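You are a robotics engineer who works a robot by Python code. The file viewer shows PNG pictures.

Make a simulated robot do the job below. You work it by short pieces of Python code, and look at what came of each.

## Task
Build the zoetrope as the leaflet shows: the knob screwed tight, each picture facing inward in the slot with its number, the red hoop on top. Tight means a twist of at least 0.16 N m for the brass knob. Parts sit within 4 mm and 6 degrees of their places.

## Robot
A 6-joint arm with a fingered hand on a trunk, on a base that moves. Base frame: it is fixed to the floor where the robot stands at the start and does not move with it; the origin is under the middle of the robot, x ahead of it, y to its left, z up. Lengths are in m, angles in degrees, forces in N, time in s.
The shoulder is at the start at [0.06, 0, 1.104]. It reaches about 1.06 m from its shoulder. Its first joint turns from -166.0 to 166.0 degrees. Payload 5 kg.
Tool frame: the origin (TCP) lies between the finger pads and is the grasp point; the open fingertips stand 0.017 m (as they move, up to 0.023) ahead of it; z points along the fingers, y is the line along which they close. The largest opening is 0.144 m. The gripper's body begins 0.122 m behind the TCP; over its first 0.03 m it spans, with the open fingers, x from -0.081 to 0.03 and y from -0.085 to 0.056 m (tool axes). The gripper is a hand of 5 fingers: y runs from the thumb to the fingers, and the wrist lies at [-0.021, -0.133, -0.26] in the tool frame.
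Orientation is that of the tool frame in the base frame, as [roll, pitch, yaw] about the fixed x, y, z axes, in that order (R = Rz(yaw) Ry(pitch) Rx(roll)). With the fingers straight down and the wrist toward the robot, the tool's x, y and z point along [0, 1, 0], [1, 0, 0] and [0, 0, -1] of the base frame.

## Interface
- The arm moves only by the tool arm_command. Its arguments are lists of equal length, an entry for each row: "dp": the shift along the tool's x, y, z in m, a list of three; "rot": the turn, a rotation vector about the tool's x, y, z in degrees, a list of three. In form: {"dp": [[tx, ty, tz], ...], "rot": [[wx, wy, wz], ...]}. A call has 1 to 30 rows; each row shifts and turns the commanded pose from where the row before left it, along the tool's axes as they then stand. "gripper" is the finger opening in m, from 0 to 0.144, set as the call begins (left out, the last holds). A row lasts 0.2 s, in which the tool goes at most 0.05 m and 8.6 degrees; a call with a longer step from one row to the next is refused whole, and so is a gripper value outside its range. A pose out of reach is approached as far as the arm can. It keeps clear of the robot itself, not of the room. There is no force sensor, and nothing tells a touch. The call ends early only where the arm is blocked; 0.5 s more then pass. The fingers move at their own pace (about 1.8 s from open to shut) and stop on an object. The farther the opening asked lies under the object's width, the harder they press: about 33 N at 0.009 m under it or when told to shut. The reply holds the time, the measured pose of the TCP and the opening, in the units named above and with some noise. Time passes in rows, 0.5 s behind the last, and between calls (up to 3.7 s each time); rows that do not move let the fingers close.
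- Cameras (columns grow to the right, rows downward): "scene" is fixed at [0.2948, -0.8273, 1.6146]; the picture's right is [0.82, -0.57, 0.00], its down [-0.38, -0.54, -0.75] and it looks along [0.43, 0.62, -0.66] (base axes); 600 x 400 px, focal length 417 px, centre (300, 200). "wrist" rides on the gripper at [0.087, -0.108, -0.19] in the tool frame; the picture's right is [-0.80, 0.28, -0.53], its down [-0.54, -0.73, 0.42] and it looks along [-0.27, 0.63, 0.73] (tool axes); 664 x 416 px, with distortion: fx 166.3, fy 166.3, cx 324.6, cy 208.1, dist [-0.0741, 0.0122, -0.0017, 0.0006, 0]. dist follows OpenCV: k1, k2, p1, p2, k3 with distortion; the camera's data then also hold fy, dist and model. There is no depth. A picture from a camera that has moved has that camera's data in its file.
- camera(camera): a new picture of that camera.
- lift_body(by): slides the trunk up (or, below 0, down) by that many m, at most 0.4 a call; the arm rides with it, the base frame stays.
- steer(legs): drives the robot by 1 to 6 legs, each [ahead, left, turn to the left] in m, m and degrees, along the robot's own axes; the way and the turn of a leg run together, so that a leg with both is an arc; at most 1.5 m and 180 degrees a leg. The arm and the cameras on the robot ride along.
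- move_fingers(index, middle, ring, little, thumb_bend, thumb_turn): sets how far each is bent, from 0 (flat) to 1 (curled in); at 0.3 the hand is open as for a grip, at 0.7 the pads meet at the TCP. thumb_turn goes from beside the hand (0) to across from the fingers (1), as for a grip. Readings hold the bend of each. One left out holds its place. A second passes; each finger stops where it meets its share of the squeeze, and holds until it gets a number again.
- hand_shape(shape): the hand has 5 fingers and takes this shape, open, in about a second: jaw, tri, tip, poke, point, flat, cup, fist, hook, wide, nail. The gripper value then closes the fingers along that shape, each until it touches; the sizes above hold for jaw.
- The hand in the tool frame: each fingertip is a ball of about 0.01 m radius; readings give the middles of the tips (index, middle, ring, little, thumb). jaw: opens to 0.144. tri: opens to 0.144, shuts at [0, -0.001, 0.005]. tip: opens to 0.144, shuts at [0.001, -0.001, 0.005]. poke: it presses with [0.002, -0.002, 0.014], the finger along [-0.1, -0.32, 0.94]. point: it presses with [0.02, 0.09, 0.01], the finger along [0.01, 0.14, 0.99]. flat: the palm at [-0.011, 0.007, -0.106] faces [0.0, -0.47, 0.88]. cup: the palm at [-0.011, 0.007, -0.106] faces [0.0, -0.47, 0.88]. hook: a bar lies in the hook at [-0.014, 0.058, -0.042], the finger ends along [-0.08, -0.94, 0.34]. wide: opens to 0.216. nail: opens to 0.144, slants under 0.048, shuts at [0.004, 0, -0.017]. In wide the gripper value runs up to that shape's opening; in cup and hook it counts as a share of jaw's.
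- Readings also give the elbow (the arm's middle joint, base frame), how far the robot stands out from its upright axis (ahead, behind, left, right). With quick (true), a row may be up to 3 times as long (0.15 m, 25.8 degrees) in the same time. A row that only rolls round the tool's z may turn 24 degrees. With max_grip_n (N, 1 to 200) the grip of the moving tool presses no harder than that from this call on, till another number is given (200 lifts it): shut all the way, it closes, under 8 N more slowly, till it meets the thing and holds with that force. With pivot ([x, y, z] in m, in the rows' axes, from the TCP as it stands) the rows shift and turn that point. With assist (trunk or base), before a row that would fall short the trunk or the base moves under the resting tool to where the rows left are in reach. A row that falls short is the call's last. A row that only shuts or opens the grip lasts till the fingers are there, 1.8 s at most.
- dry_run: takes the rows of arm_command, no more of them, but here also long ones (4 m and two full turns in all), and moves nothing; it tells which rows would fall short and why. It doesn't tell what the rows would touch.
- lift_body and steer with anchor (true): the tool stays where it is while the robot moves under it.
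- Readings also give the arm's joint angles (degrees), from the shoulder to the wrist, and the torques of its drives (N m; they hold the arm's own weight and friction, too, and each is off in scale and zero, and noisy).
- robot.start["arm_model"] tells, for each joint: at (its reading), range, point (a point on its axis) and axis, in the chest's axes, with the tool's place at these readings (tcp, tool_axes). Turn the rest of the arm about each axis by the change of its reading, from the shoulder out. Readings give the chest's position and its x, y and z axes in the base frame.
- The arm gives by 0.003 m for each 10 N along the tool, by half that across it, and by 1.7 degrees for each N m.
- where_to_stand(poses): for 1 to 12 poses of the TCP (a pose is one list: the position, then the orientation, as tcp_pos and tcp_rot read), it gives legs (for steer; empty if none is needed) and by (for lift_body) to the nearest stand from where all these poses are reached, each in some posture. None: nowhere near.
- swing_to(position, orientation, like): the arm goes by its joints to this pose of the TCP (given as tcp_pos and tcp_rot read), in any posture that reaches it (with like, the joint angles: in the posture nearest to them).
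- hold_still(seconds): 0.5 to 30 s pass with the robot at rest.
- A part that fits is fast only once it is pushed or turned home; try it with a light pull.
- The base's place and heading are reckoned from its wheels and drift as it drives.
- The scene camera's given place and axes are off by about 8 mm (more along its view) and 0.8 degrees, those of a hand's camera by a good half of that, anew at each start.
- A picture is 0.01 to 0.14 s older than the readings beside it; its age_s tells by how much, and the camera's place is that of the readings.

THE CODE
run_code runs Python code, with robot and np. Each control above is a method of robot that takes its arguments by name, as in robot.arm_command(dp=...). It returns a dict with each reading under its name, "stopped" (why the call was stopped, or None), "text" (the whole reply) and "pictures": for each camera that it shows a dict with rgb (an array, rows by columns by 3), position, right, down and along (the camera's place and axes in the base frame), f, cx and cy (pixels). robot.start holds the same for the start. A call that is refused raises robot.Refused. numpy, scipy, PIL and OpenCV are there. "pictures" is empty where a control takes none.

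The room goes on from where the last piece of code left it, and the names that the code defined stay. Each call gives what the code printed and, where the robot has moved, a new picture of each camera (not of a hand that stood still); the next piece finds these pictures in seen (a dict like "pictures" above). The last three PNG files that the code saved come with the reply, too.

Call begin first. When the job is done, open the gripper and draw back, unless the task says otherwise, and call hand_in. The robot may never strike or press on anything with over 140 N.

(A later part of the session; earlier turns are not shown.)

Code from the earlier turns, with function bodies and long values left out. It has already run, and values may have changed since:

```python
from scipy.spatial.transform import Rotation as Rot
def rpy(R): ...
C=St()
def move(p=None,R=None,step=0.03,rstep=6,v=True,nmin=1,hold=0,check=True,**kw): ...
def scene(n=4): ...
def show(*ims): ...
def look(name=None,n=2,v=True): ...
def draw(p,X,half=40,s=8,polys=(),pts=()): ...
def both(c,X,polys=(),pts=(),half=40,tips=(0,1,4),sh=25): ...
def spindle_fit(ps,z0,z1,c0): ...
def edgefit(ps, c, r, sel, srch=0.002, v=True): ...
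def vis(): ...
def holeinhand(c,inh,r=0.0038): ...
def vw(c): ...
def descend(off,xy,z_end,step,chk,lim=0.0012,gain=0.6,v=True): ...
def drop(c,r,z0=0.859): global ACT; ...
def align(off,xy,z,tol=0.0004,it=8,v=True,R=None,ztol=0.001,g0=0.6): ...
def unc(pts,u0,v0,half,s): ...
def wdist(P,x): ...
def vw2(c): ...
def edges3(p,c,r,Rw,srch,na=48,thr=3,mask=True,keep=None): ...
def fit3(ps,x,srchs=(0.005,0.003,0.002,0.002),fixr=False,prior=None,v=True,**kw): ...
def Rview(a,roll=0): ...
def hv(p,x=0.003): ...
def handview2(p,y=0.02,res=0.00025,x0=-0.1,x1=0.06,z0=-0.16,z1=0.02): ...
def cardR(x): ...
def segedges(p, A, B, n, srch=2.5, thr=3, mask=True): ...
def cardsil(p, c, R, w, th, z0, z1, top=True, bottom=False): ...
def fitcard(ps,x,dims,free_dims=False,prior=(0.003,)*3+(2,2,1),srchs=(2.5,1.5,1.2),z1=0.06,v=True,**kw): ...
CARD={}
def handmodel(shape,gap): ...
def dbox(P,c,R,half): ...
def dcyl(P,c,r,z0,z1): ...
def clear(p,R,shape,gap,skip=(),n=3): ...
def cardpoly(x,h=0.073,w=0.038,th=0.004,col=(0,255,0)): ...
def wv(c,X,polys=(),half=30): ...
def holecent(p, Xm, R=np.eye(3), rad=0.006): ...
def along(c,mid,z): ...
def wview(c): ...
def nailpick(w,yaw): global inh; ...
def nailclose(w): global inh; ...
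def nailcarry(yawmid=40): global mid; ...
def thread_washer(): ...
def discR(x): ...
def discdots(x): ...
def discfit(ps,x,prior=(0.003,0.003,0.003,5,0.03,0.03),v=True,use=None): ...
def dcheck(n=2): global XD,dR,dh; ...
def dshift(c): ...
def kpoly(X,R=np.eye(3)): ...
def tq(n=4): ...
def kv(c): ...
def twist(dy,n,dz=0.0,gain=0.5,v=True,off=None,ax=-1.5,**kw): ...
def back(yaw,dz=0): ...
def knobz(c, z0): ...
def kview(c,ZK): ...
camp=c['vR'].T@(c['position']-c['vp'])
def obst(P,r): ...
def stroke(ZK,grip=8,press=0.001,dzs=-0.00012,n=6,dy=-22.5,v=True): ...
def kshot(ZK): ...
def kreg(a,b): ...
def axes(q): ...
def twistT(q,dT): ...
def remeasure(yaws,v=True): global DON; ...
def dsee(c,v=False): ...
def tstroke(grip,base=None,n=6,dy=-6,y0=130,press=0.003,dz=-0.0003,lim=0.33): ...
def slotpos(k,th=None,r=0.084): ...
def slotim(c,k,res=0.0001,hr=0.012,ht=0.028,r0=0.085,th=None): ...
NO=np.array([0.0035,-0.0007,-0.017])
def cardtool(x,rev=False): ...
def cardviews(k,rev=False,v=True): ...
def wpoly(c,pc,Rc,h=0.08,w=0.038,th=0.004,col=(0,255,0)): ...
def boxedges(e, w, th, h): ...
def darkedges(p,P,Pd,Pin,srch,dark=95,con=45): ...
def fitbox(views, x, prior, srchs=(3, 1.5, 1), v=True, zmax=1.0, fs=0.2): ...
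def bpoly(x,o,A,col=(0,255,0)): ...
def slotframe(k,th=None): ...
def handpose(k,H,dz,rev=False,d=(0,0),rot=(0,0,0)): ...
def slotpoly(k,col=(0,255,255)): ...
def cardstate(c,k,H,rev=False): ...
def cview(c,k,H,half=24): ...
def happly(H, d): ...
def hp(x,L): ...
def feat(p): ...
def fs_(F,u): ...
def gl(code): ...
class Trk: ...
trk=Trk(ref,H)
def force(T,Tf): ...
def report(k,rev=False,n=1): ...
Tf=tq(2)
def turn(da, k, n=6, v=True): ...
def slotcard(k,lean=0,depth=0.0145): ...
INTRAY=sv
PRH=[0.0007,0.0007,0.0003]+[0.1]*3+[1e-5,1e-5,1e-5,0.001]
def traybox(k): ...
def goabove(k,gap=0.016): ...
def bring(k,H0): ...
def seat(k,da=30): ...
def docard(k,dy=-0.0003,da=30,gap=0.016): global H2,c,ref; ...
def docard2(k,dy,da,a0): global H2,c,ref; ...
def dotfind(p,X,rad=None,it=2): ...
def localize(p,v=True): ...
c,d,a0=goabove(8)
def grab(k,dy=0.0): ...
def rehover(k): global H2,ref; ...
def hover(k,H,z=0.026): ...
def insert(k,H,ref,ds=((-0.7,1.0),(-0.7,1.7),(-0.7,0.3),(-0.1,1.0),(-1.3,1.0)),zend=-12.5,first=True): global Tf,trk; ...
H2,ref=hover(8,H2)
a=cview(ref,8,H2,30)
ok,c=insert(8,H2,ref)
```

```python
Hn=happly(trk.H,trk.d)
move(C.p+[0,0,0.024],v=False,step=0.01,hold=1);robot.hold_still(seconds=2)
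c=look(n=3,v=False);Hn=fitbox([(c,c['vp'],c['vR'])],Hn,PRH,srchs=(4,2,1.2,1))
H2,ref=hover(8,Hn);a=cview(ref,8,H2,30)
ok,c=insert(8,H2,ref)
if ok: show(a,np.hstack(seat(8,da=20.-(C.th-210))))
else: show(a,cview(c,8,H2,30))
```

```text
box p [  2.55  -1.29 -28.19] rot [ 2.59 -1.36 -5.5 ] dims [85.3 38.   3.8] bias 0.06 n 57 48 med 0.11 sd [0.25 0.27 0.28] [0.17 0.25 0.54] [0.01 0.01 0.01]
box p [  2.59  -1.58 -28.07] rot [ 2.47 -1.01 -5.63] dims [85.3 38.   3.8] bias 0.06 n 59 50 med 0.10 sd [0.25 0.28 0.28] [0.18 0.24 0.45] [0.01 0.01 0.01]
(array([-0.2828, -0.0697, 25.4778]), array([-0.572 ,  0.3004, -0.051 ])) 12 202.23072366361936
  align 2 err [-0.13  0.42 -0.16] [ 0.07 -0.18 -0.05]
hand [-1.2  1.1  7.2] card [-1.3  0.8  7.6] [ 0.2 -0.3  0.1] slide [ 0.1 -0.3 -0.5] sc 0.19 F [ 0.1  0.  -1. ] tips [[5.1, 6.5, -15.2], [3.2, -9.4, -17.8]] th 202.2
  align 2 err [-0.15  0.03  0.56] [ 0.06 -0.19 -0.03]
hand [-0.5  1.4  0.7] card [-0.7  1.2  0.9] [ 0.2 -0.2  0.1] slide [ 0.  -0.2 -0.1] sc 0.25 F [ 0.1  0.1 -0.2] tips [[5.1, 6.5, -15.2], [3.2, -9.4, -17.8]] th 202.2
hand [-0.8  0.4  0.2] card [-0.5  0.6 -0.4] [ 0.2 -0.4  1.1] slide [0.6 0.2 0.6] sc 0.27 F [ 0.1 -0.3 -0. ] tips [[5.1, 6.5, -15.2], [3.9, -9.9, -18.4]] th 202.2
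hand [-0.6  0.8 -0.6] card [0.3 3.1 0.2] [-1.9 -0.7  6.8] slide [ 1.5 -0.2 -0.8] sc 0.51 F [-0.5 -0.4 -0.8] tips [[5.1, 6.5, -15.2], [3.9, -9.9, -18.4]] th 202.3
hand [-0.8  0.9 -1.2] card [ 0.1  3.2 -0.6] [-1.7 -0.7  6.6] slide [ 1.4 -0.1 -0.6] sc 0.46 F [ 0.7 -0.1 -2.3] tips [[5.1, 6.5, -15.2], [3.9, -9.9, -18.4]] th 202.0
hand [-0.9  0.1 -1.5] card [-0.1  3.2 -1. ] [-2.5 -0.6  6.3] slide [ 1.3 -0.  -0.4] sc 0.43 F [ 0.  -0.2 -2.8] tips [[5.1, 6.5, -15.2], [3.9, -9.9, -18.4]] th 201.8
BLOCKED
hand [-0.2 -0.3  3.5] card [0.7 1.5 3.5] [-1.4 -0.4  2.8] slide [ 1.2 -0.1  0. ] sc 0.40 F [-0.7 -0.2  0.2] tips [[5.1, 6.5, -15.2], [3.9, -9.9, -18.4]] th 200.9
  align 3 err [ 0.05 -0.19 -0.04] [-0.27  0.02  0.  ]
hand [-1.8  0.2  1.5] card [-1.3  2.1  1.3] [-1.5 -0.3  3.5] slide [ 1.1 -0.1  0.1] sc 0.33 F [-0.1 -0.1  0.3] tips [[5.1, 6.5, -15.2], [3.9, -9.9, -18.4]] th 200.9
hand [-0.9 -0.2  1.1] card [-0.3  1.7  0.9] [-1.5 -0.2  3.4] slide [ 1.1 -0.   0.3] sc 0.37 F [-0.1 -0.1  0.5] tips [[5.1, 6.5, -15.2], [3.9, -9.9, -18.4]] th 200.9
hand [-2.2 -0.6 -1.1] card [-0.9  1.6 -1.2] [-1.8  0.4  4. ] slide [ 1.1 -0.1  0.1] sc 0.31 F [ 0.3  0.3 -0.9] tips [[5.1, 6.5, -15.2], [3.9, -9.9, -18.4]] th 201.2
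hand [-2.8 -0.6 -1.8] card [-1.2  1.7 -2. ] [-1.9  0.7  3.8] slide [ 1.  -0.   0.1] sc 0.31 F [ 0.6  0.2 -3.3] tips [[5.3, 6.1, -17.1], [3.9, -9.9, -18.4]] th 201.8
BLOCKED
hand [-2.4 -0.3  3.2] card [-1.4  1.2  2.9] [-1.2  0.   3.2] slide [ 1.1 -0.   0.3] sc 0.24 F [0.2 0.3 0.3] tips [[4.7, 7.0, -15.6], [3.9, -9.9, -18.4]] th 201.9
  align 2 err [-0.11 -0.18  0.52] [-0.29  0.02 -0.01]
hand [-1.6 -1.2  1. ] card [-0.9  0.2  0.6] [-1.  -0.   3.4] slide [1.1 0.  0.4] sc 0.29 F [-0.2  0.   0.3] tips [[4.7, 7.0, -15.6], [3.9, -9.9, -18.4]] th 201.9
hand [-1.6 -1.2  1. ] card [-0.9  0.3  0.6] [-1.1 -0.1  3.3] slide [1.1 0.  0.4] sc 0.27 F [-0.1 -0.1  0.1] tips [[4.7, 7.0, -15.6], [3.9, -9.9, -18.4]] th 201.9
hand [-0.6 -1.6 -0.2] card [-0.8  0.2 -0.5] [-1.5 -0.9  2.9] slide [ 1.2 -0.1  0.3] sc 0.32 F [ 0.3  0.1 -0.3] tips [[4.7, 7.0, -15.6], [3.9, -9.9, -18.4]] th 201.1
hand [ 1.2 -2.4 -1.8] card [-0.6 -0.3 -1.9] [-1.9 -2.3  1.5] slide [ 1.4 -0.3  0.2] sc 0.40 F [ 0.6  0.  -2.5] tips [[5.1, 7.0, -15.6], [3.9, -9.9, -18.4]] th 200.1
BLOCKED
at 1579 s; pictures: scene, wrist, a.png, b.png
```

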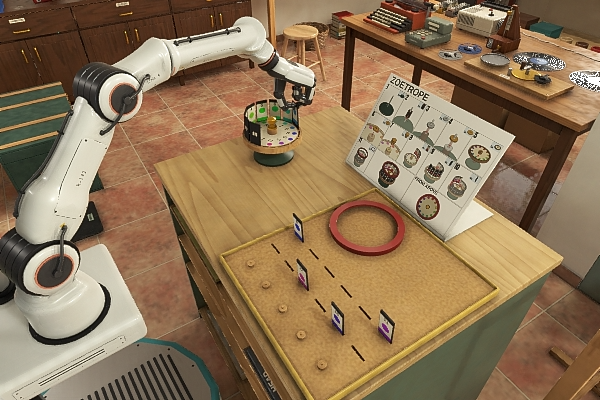

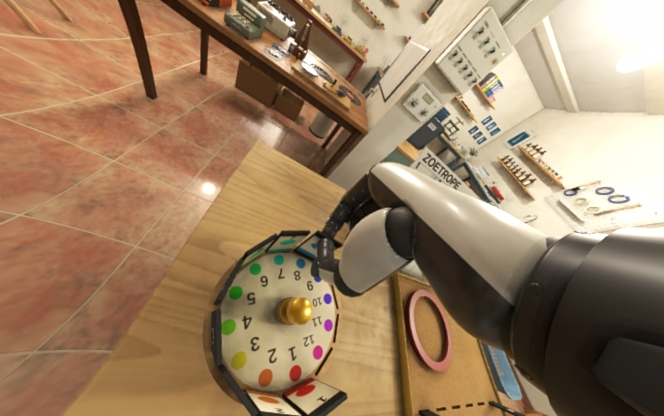

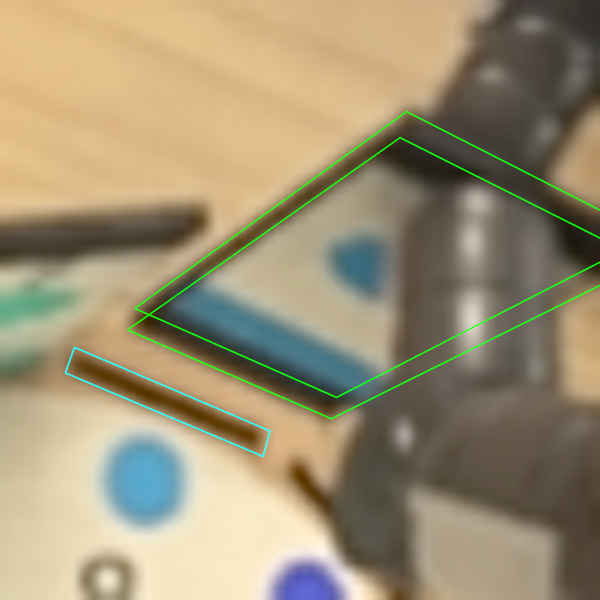

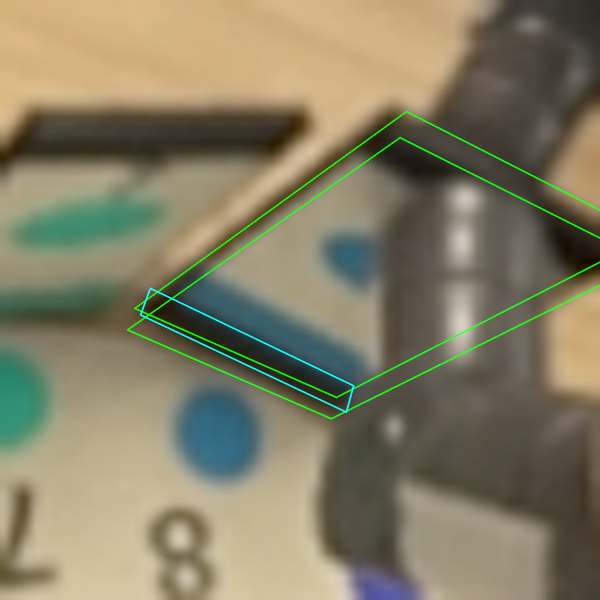

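```python
def cmove(c,k,x,dt,dr):
    # shift the foot by dt (mm, slot axes, z up) and turn the card by dr (deg, slot axes) about its foot
    Rs=slotframe(k)[1];B=x[:3]+Rot.from_rotvec(x[3:6]).as_matrix()[:,2]*x[6]
    Rn=Rot.from_rotvec(Rs@np.radians(dr)).as_matrix()@C.R
    move(C.p+C.R@B-Rn@B+Rs@[dt[0],dt[1],-dt[2]]/1000,Rn,v=False,step=0.004,rstep=2,hold=1,check=False)
def rep2(k,n=1,v=True):
    c=look(n=n,v=False);e0,_=cardstate(c,k,trk.H)
    x=trk(c,zvis=0.083+min(0,e0[2]/1000)-0.002);e,r=cardstate(c,k,x);F=force(C.last['joint torques'],Tf)
    if v: print('hand',e0.round(1),'card',e.round(1),r.round(1),'sc %.2f'%trk.sc,'Fz %.1f'%F[2],(c['tips'][[0,4]]*1000).round(1).tolist(),'th %.1f'%c['th'])
    return c,x,e0,e,r,F
def insert(k,H,ref,ds=((-0.7,1.0),(-0.7,1.5),(-0.7,0.5),(-0.2,1.0),(-1.2,1.0)),zend=-12.5,first=True):
    global trk,Tf
    if first: trk=Trk(ref,H)
    for n,d in enumerate(ds):
        d=np.array(d)
        if n or not first: move(C.p+[0,0,0.006],v=False,step=0.003)
        for i in range(16):
            c,x,e0,e,r,F=rep2(k,v=False);er=e[:2]-d;zt=1.3 if (np.abs(er).max()<1.5 and np.abs(r).max()<1.2 and e[2]<8) else 5
            if np.abs(er).max()<0.45 and np.abs(r).max()<0.8 and 0.3<e[2]<2.2: break
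            cmove(c,k,x,np.r_[-er*np.where(abs(er)>1.5,1,0.6),(zt-e[2])*(1 if abs(zt-e[2])>2 else 0.6)],-r*(np.abs(r)>0.5))
        Tf=tq(2);c,x,e0,e,r,F=rep2(k);r0=r;bad=False;s0=e[2]-e0[2]
        for i in range(20):
            st=1.3 if e[2]>-4.5 else 2.5;er=(e[:2]-d) if e[2]>-4.5 else np.array([r[1],-r[0]])*-0.9
            dr=np.zeros(3)
            if e[2]>-0.3 and (np.abs(er).max()>0.8 or abs(r[2])>1.5): st=0.;dr[2]=-r[2]*(abs(r[2])>1.5)
            cmove(c,k,x,np.r_[-0.45*np.clip(er,-2,2),-st],dr);c,x,e0,e,r,F=rep2(k)
            bad=np.abs(e[:2]).max()>4.5
            if e[2]-e0[2]-s0>2.2 or F[2]<-2.3 or bad or (abs(r[1]-r0[1])>2.2 and -6<e[2]<0): print('BLOCKED');break
            if e0[2]<zend+1.2: return True,c
        if e[2]<-6 or bad: break
    return False,c
Hn=happly(trk.H,trk.d)
move(C.p+[0,0,0.008],v=False,step=0.003);move(C.p+[0,0,0.02],v=False,step=0.01,hold=1);robot.hold_still(seconds=2)
c=look(n=3,v=False);Hn=fitbox([(c,c['vp'],c['vR'])],Hn,PRH,srchs=(4,2,1.2,1))
H2,ref=hover(8,Hn);a=cview(ref,8,H2,30)
show(a,draw(scene(4),ref['vp'],30,12,bpoly(H2,ref['vp'],ref['vR'])));print(ref['tips'])
```

```text
box p [  4.29  -2.04 -27.83] rot [ 2.12 -2.66 -4.21] dims [85.3 38.   3.8] bias 0.06 n 58 53 med 0.10 sd [0.21 0.25 0.28] [0.16 0.22 0.49] [0.01 0.01 0.01]
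box p [  4.25  -2.08 -27.73] rot [ 2.21 -2.62 -3.82] dims [85.3 38.   3.8] bias 0.06 n 58 50 med 0.11 sd [0.22 0.26 0.28] [0.16 0.22 0.5 ] [0.01 0.01 0.01]
(array([-1.6636,  0.5678, 26.1727]), array([-0.0402, -0.2409,  0.5688])) 12 200.97002373090234
[[ 0.0051  0.007  -0.0156]
 [-0.0125 -0.0026 -0.083 ]
 [-0.0353 -0.0065 -0.0933]
 [-0.0534 -0.0072 -0.1018]
 [ 0.0039 -0.0099 -0.0184]]
at 1583 s; pictures: scene, wrist, a.png, b.png
```

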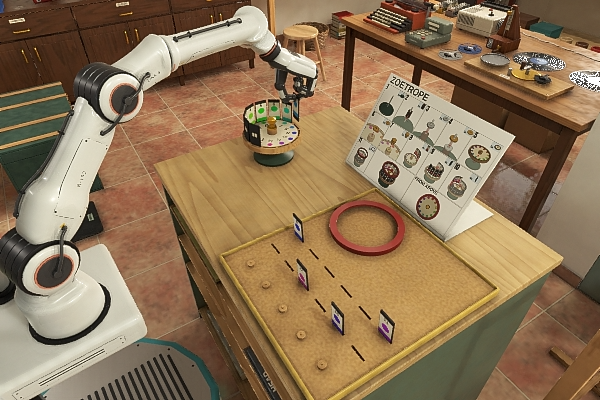

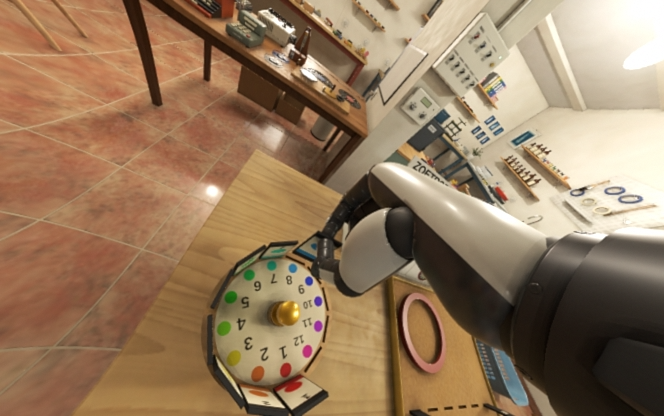

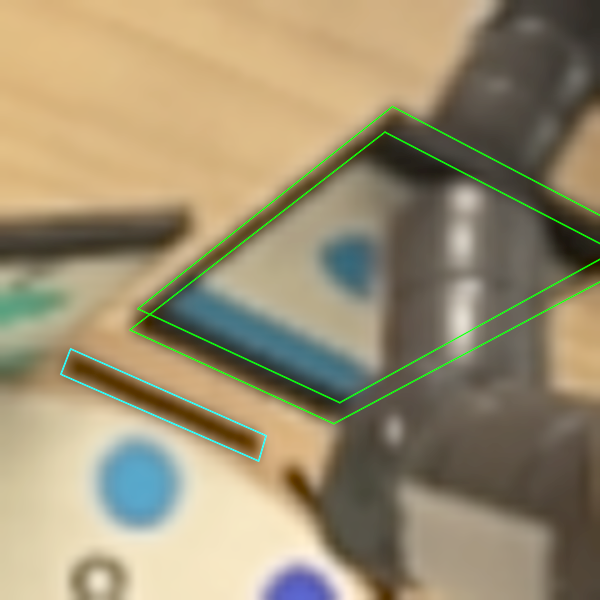

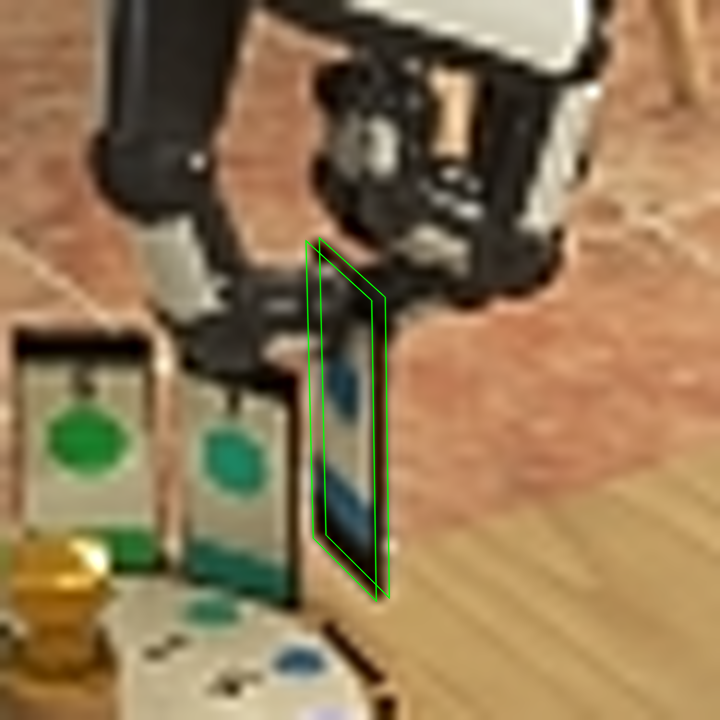

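```python
Hn=H2.copy();ry=(Hn[:3]-camp)/(Hn[2]-camp[2]);Hn[:3]+=ry*0.001
H2=fitbox([(ref,ref['vp'],ref['vR'])],Hn,[0.0007,0.0007,0.0001]+PRH[3:])
ok,c=insert(8,H2,ref)
if ok: show(np.hstack(seat(8,da=20.-(C.th-210))))
else: show(cview(c,8,H2,30))
```

```text
box p [  3.82  -1.38 -26.72] rot [ 2.39 -2.52 -3.68] dims [85.3 38.   3.8] bias 0.06 n 58 54 med 0.10 sd [0.18 0.19 0.1 ] [0.15 0.22 0.45] [0.01 0.01 0.01]
hand [-0.2  1.2  2. ] card [-0.6  1.4  1.7] [ 0.1 -0.  -0.2] sc 0.15 Fz -0.3 [[5.1, 7.0, -15.6], [3.9, -9.9, -18.4]] th 201.0
hand [-0.6  1.7  1. ] card [-1.   1.9  0.6] [ 0.1 -0.  -0.2] sc 0.16 Fz 0.2 [[5.1, 7.0, -15.6], [3.9, -9.9, -18.4]] th 201.0
hand [-0.5  1.7  1.1] card [-1.   1.8  1. ] [ 0.1 -0.1 -0.1] sc 0.16 Fz 0.3 [[5.1, 7.0, -15.6], [3.9, -9.9, -18.4]] th 201.0
hand [ 0.3  1.1 -0.8] card [ 0.1  1.2 -1. ] [ 0.1  0.1 -0.3] sc 0.18 Fz -0.2 [[5.1, 7.0, -15.6], [3.9, -9.9, -18.4]] th 201.0
hand [-0.2  1.1 -2.1] card [-0.8  1.2 -2.5] [ 0.2 -0.2 -0.2] sc 0.18 Fz -0.0 [[5.1, 7.0, -15.6], [3.9, -9.9, -18.4]] th 201.0
hand [-0.3  1.1 -2.2] card [-0.9  1.3 -2.7] [ 0.1 -0.2 -0.3] sc 0.19 Fz 0.4 [[5.1, 7.0, -15.6], [3.9, -9.9, -18.4]] th 201.0
hand [-0.6  1.2 -4.5] card [-1.4  1.4 -5. ] [ 0.2 -0.3 -0.3] sc 0.22 Fz -0.5 [[5.1, 7.0, -15.6], [3.9, -9.9, -18.4]] th 200.9
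hand [-0.6  0.8 -7.4] card [-1.4  1.2 -7.8] [-0.1 -0.4 -0.2] sc 0.21 Fz -0.8 [[5.1, 7.0, -15.6], [3.9, -9.9, -18.4]] th 200.9
hand [-0.9  1.1 -9.8] card [ -1.6   1.3 -10.3] [ 0.1 -0.2 -0.4] sc 0.25 Fz 0.3 [[5.1, 7.0, -15.6], [3.9, -9.9, -18.4]] th 200.8
hand [ -1.3   1.2 -12.1] card [ -1.7   1.3 -12.6] [ 0.3  0.  -0.2] sc 0.25 Fz -0.3 [[5.1, 7.0, -15.6], [3.9, -9.9, -18.4]] th 200.8
seat [  0.6  -0.7 -15.2] [ 0.1  0.2 -1.5] tilt [-0.26  0.56]
loc n 251 near 29 dots 11 / 11 th 229.74 DC [0.8827 0.1482] tilt [0.02 0.13] vtcp [0.965  0.1757 1.0051] [178.    -2.61 106.77]
top off [-0.2 -0.3  0. ]
at 1602 s; pictures: scene, wrist, a.png
```

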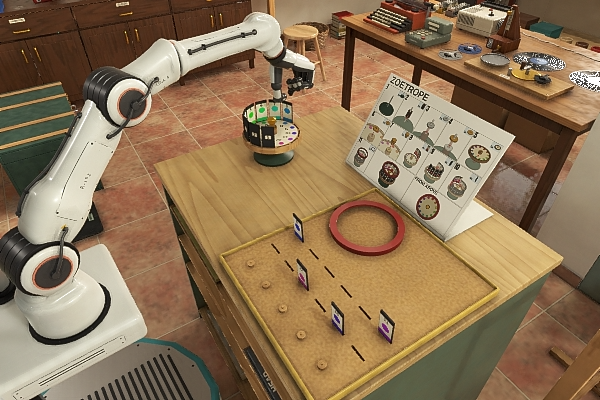

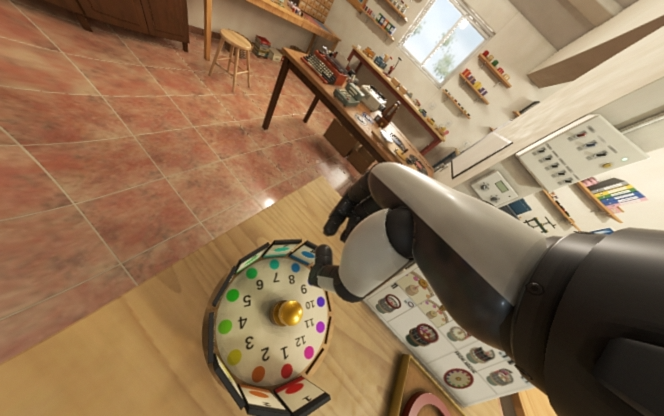

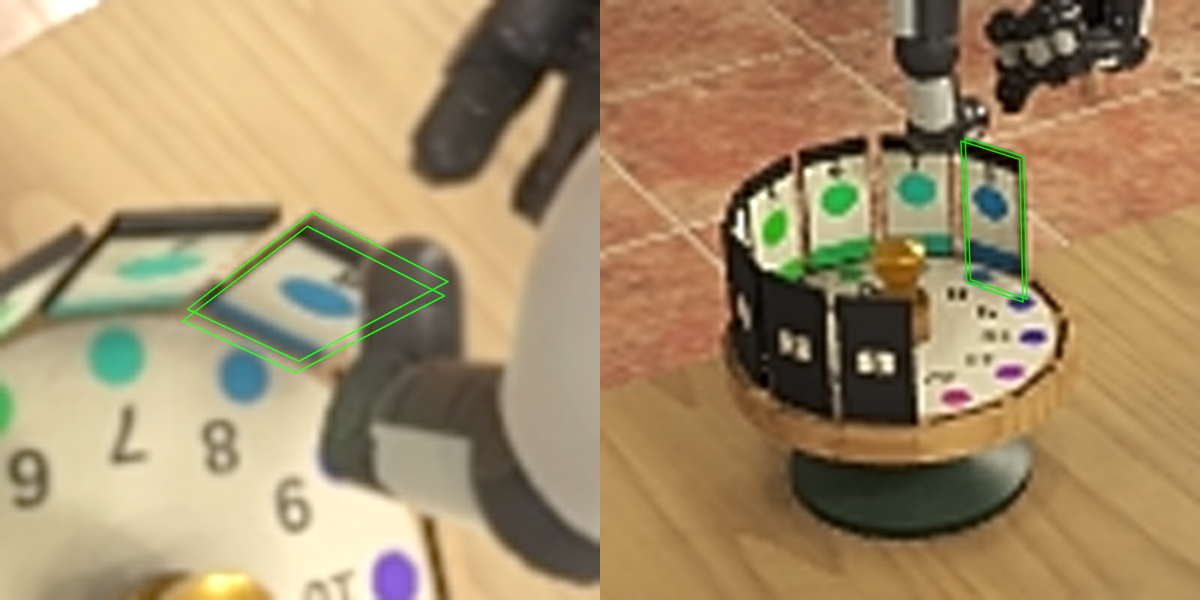

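```python
docard(9)
```

```text
align 1 err [ 0.54  0.43 -0.09] [0.1  0.11 0.09]
top off [-0.7 -1.4 -0.1] n 36 33
  align 2 err [ 0.42  0.25 -0.59] [0.12 0.09 0.07]
  align 1 err [-0.32  0.33  0.13] [0.13 0.05 0.07]
lift F [-0.3 -0.5  0.3]
lift F [-0.3 -0.6  0.4]
gap 0.0004 [0.005, 0.0101, -0.016] [0.0034, -0.0122, -0.0171] [  4.   -1.  -25.1]
box p [  3.51  -0.47 -26.06] rot [ 3.38 -1.24 -4.17] dims [85.3 38.   3.8] bias 0.06 n 49 44 med 0.13 sd [0.22 0.25 0.28] [0.16 0.24 0.44] [0.01 0.01 0.01]
  align 0 err [0.14 1.37 0.3 ] [-0.07  0.18 -0.18]
box p [  3.31  -0.14 -26.06] rot [ 4.26 -1.18 -6.22] dims [85.3 38.   3.8] bias 0.06 n 57 56 med 0.10 sd [0.22 0.26 0.28] [0.17 0.22 0.43] [0.01 0.01 0.01]
(array([-0.748 , -1.2959, 24.4229]), array([ 0.7468,  0.0888, -2.2875])) 12 229.7464188393859
hand [-0.4  0.8  1.6] card [-0.6  0.8  1.7] [ 0.1 -0.1 -0.1] sc 0.23 Fz 0.1 [[5.0, 7.5, -16.4], [3.4, -12.2, -17.1]] th 229.7
hand [-1.   0.8 -0.1] card [-1.3  0.8 -0.1] [ 0.1 -0.1 -0.2] sc 0.25 Fz 0.3 [[5.0, 7.5, -16.4], [3.4, -12.2, -17.1]] th 229.7
hand [-0.7  1.3 -1.4] card [-1.   1.3 -1.4] [ 0.1 -0.  -0.2] sc 0.25 Fz 0.6 [[5.0, 7.5, -16.4], [3.4, -12.2, -17.1]] th 229.7
hand [-0.6  0.8 -3.3] card [-0.9  1.5 -3.3] [-0.5 -0.1 -0.1] sc 0.29 Fz 0.0 [[4.8, 9.0, -16.0], [3.4, -12.2, -17.1]] th 229.8
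hand [-0.4  1.4 -4.6] card [-0.8  1.5 -4.5] [ 0.1 -0.1 -0.3] sc 0.29 Fz 0.3 [[4.8, 8.3, -15.9], [3.4, -12.2, -17.1]] th 229.8
hand [-0.3  1.9 -7.2] card [-0.7  1.7 -7.4] [ 0.4 -0.1 -0.8] sc 0.41 Fz -0.0 [[4.8, 8.3, -15.9], [3.4, -12.2, -17.1]] th 229.9
hand [-0.5  1.  -9.2] card [-1.3  1.6 -9.4] [-0.3 -0.4 -0.1] sc 0.35 Fz -0.1 [[4.8, 9.2, -15.4], [3.4, -12.2, -17.1]] th 229.9
hand [ -0.4   1.4 -12.2] card [ -1.7   1.8 -13. ] [ 0.1 -0.6 -0.1] sc 0.41 Fz 0.4 [[5.0, 8.9, -15.9], [3.4, -12.2, -17.1]] th 229.9
seat [  2.3  -1.4 -15.3] [ 0.5  0.2 -1.5] tilt [0.   0.32]
loc n 246 near 36 dots 11 / 12 th 260.15 DC [0.8828 0.1483] tilt [0.08 0.14] vtcp [0.9635 0.1733 1.0068] [176.05  -1.43 103.53]
top off [-0.2 -2.3  0. ]
at 1644 s; pictures: scene, wrist, a.png, b.png
```

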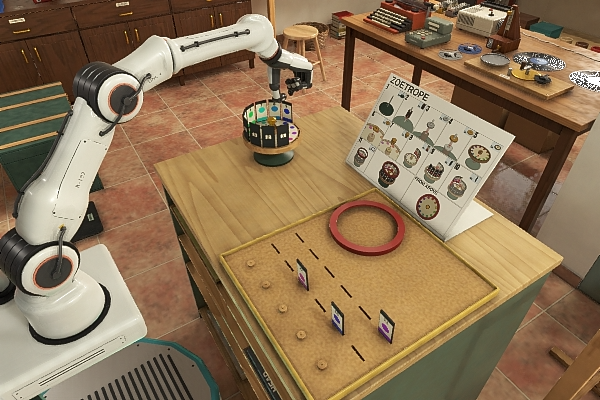

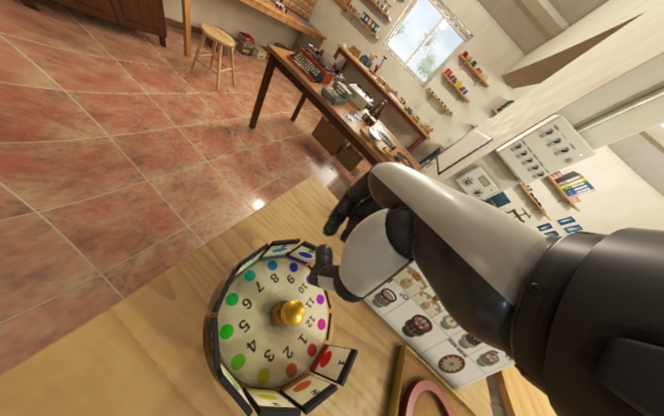

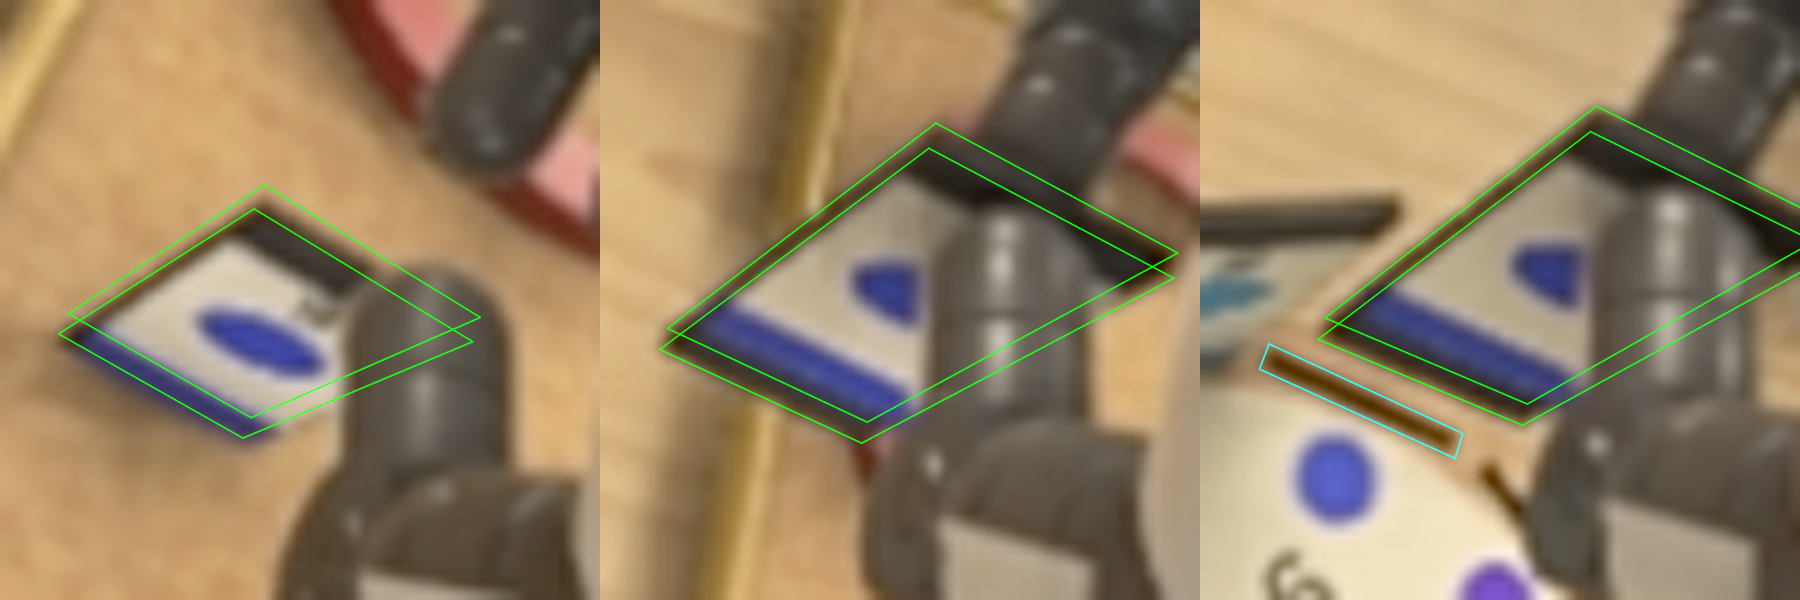

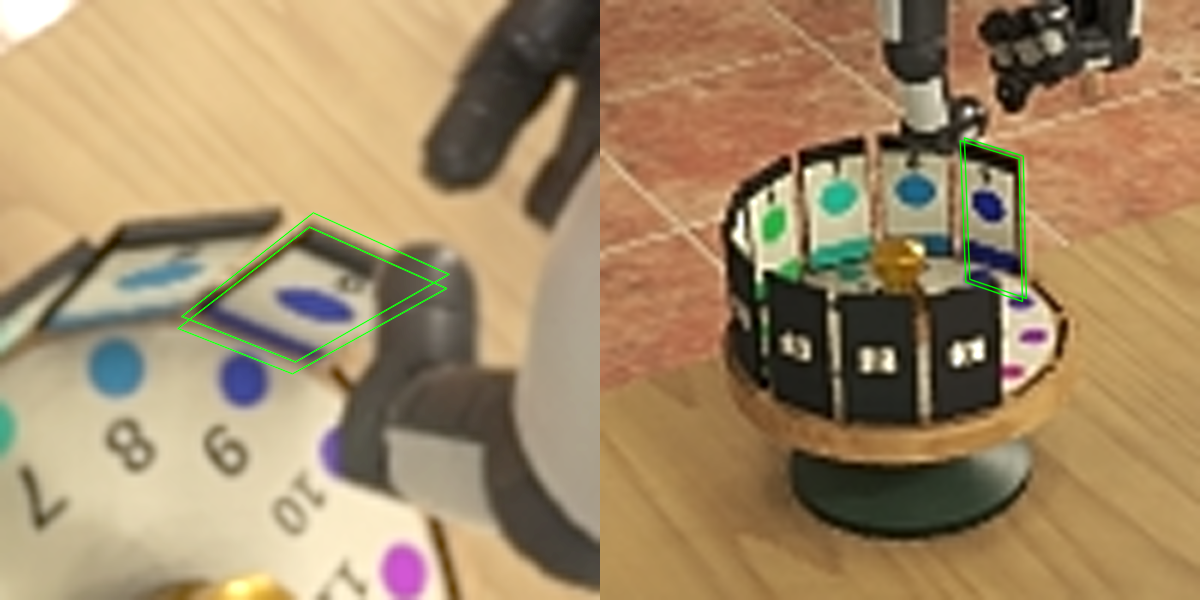

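```python
docard(10)
```

```text
align 1 err [0.79 0.3  0.79] [-0.06  0.19 -0.14]
top off [-0.1 -1.8 -0.1] n 35 31
  align 4 err [-0.29  0.53  0.64] [-0.07  0.19 -0.13]
  align 1 err [-0.24 -0.12  0.64] [-0.1   0.19 -0.14]
lift F [ 0.   0.1 -0.4]
lift F [-0.   0.   0.4]
gap 0.0006 [0.0064, 0.0093, -0.0168] [0.0042, -0.0104, -0.0189] [  3.7  -0.2 -25.3]
box p [  3.72   0.06 -26.31] rot [ 4.37 -0.2  -4.9 ] dims [85.3 38.   3.8] bias 0.06 n 47 41 med 0.08 sd [0.27 0.38 0.29] [0.27 0.26 0.46] [0.01 0.01 0.01]
  align 1 err [-1.3   0.72 -1.51] [0.04 0.19 0.09]
box p [  3.66   0.02 -26.24] rot [ 3.32 -0.9  -3.9 ] dims [85.3 38.   3.8] bias 0.06 n 55 49 med 0.09 sd [0.23 0.27 0.28] [0.17 0.24 0.47] [0.01 0.01 0.01]
(array([-2.1665,  0.757 , 27.4874]), array([-1.2426, -0.6921,  1.0966])) 12 260.15295736761027
hand [-1.2  1.4  0.6] card [-1.   1.1  1.5] [-0.4 -0.1 -0.1] sc 0.40 Fz 0.1 [[5.2, 8.8, -15.5], [3.8, -11.0, -17.7]] th 260.1
hand [-1.2  0.9 -0.2] card [-1.6 -0.1  0.6] [ 0.3 -0.3 -1.3] sc 0.42 Fz -0.6 [[5.2, 8.8, -15.5], [3.3, -11.4, -17.8]] th 260.2
hand [-0.7  1.5 -0.5] card [-1.   0.6 -0. ] [ 0.3 -0.1 -1.4] sc 0.48 Fz 0.0 [[5.2, 8.8, -15.5], [3.3, -11.4, -17.8]] th 260.1
hand [-0.9  2.  -2.9] card [-0.8  1.  -2.3] [ 0.3  0.1 -1.3] sc 0.50 Fz -0.1 [[5.2, 8.8, -15.5], [3.3, -11.4, -17.8]] th 260.1
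hand [-0.2  1.6 -4.4] card [ 0.1  0.8 -3.3] [ 0.   0.1 -1.3] sc 0.55 Fz -0.6 [[5.2, 8.8, -15.5], [3.3, -11.4, -17.8]] th 260.2
hand [-1.4  1.5 -5.5] card [-1.2  1.  -4.7] [-0.1  0.1 -1.1] sc 0.45 Fz -0.7 [[5.2, 8.8, -15.5], [3.3, -11.4, -17.8]] th 260.1
hand [ 0.2  1.5 -7.9] card [-0.2  0.8 -6.8] [-0.1 -0.5 -1.4] sc 0.61 Fz -0.4 [[5.2, 8.8, -15.5], [3.3, -11.4, -17.8]] th 260.2
hand [-0.6  2.  -9.6] card [-0.5  0.9 -8.6] [ 0.6 -0.1 -1.5] sc 0.62 Fz 0.0 [[5.2, 8.8, -15.5], [3.3, -11.4, -17.8]] th 260.2
hand [ -0.5   1.4 -12.6] card [ -0.6   0.9 -11.5] [ 0.1 -0.3 -1.1] sc 0.61 Fz -0.1 [[5.2, 8.8, -15.5], [3.3, -11.4, -17.8]] th 260.2
seat [  0.1   0.3 -15. ] [-0.7 -0.1 -0.3] tilt [0.18 0.2 ]
loc n 254 near 40 dots 12 / 12 th 289.93 DC [0.8832 0.1485] tilt [0.15 0.16] vtcp [0.9646 0.1716 1.0058] [176.64  -0.76 106.22]
top off [-0.  -0.2  0. ]
at 1691 s; pictures: scene, wrist, a.png, b.png
```

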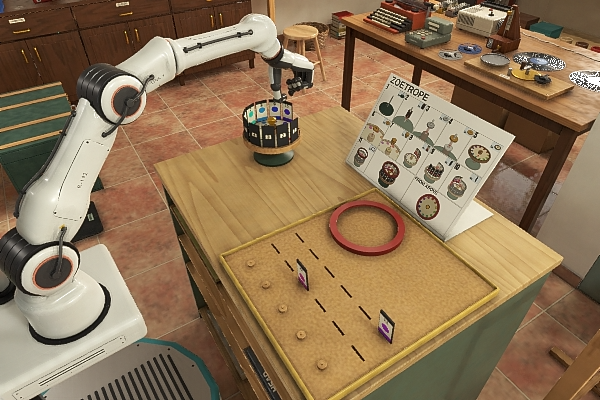

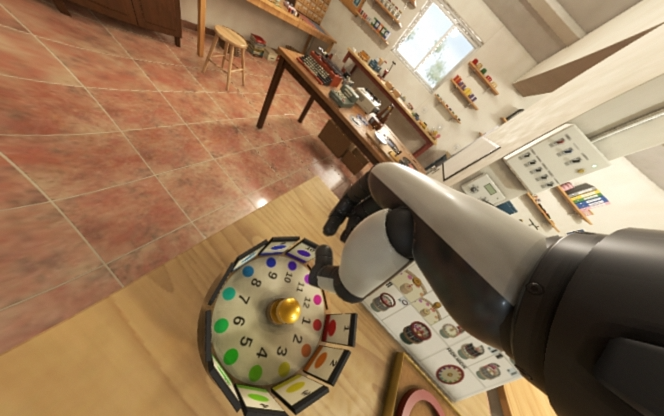

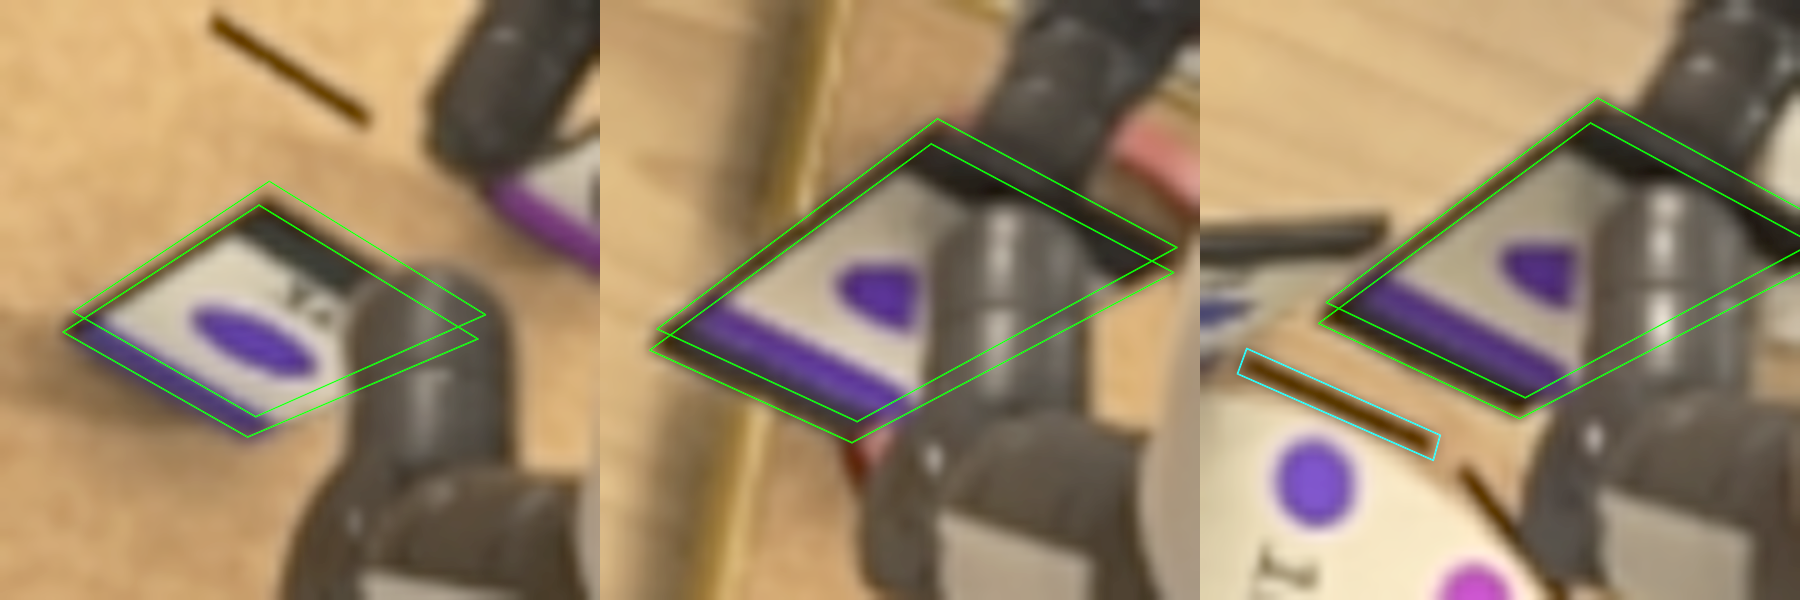

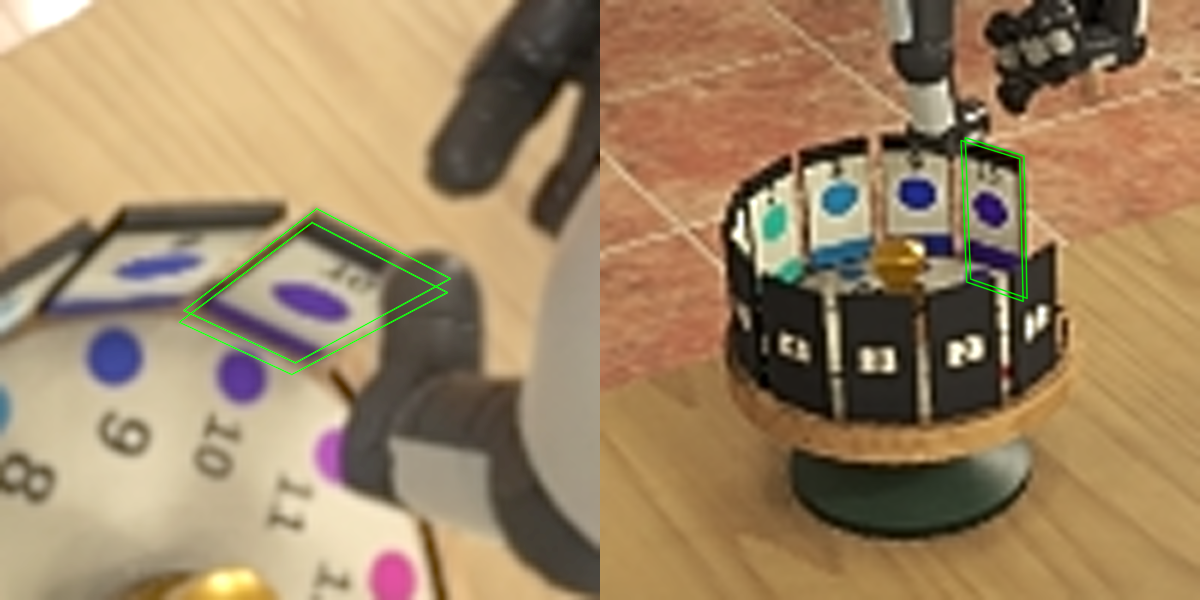

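```python
def ringclear(p,R,shape,gap,ks):
    M=handmodel(shape,gap);P=p+M[:,:3]@R.T;o={}
    for k in ks:
        x=slotcard(k);Rk_=Rot.from_rotvec(x[3:6]).as_matrix();o[k]=round(1000*(dbox(P,x[:3]+Rk_[:,2]*0.037,Rk_,np.array([0.019,0.004,0.037]))-M[:,3]).min(),1)
    return sorted(o.items(),key=lambda kv:kv[1])[:3]
for k in (11,12):
    p,R,B=handpose(k,H2,-0.016);print(k,ringclear(p,R,'nail',0.016,range(1,k)))
docard(11)
```

```text
11 [(10, np.float64(17.2)), (1, np.float64(23.6)), (9, np.float64(48.8))]
12 [(1, np.float64(3.4)), (11, np.float64(17.2)), (2, np.float64(23.6))]
  align 2 err [-0.04 -0.66  0.21] [ 0.04  0.26 -0.01]
top off [-0.2 -1.6 -0.1] n 38 35
  align 1 err [ 0.02  0.5  -0.85] [ 0.08  0.23 -0.05]
  align 3 err [-0.13  0.42 -0.34] [ 0.05  0.26 -0.01]
lift F [ 0.2  0.1 -0. ]
lift F [ 0.9 -0.2 -0.5]
gap 0.0008 [0.0058, 0.0088, -0.0159] [0.0024, -0.0121, -0.0187] [  3.7  -0.8 -24.8]
box p [  3.42   0.05 -25.83] rot [ 3.75 -0.25 -4.91] dims [85.3 38.   3.8] bias 0.06 n 46 40 med 0.08 sd [0.23 0.27 0.28] [0.18 0.24 0.42] [0.01 0.01 0.01]
  align 2 err [-0.62  0.4   0.01] [ 0.2   0.23 -0.12]
box p [  3.62   0.29 -25.79] rot [ 3.77 -0.19 -4.24] dims [85.3 38.   3.8] bias 0.06 n 53 49 med 0.09 sd [0.22 0.25 0.28] [0.16 0.23 0.41] [0.01 0.01 0.01]
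(array([ 1.8115, -1.29  , 24.1921]), array([-0.2241, -0.0786,  0.5774])) 12 289.9415917604184
hand [-0.7  1.   0.3] card [-0.8  0.9  0.7] [-0.3 -0.3  0. ] sc 0.26 Fz -0.4 [[4.8, 8.0, -15.9], [4.2, -12.6, -19.4]] th 289.9
hand [-1.4  1.  -1.3] card [-1.6  1.  -1.2] [-0.3 -0.3  0.1] sc 0.25 Fz 0.0 [[4.8, 8.0, -15.9], [4.2, -12.6, -19.4]] th 289.9
hand [-1.   1.5 -1.5] card [-1.1  1.5 -1.2] [-0.3 -0.2 -0. ] sc 0.28 Fz 0.5 [[4.8, 8.0, -15.9], [4.2, -12.6, -19.4]] th 289.9
hand [-0.6  0.7 -3.7] card [-1.4  1.8 -4. ] [-1.1 -0.6  0.1] sc 0.36 Fz 0.5 [[4.8, 8.0, -15.9], [4.3, -12.3, -17.5]] th 289.9
hand [-0.5  0.7 -3.6] card [-1.1  1.4 -3.1] [-1.  -0.5 -0.2] sc 0.35 Fz -0.1 [[5.1, 8.9, -15.8], [3.0, -11.9, -18.8]] th 289.9
hand [-0.5  0.8 -5.8] card [-1.4  1.6 -5.5] [-1.  -0.6  0. ] sc 0.39 Fz 0.6 [[5.1, 8.9, -15.8], [3.0, -11.9, -18.8]] th 289.9
hand [-0.3  1.3 -8.1] card [-1.6  1.7 -8. ] [-0.6 -1.  -0.2] sc 0.42 Fz 0.2 [[5.1, 8.9, -15.8], [3.0, -11.9, -18.8]] th 290.0
hand [ -0.6   1.8 -10.6] card [ -1.7   1.8 -10.4] [-0.3 -0.8 -0.8] sc 0.44 Fz -0.4 [[5.1, 8.9, -15.8], [3.0, -11.9, -18.8]] th 289.9
hand [ -1.2   1.8 -13.2] card [ -2.2   1.9 -13.1] [-0.3 -0.7 -0.5] sc 0.45 Fz 0.0 [[5.1, 8.9, -15.8], [3.0, -11.9, -18.8]] th 289.9
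seat [  2.2  -0.2 -14.9] [-0.   0.4  0. ] tilt [0.11 0.18]
loc n 275 near 41 dots 11 / 12 th 318.84 DC [0.883  0.1484] tilt [0.13 0.13] vtcp [0.9635 0.1744 1.0069] [175.94  -0.51 105.72]
top off [-0.2 -0.1  0. ]
at 1739 s; pictures: scene, wrist, a.png, b.png
```

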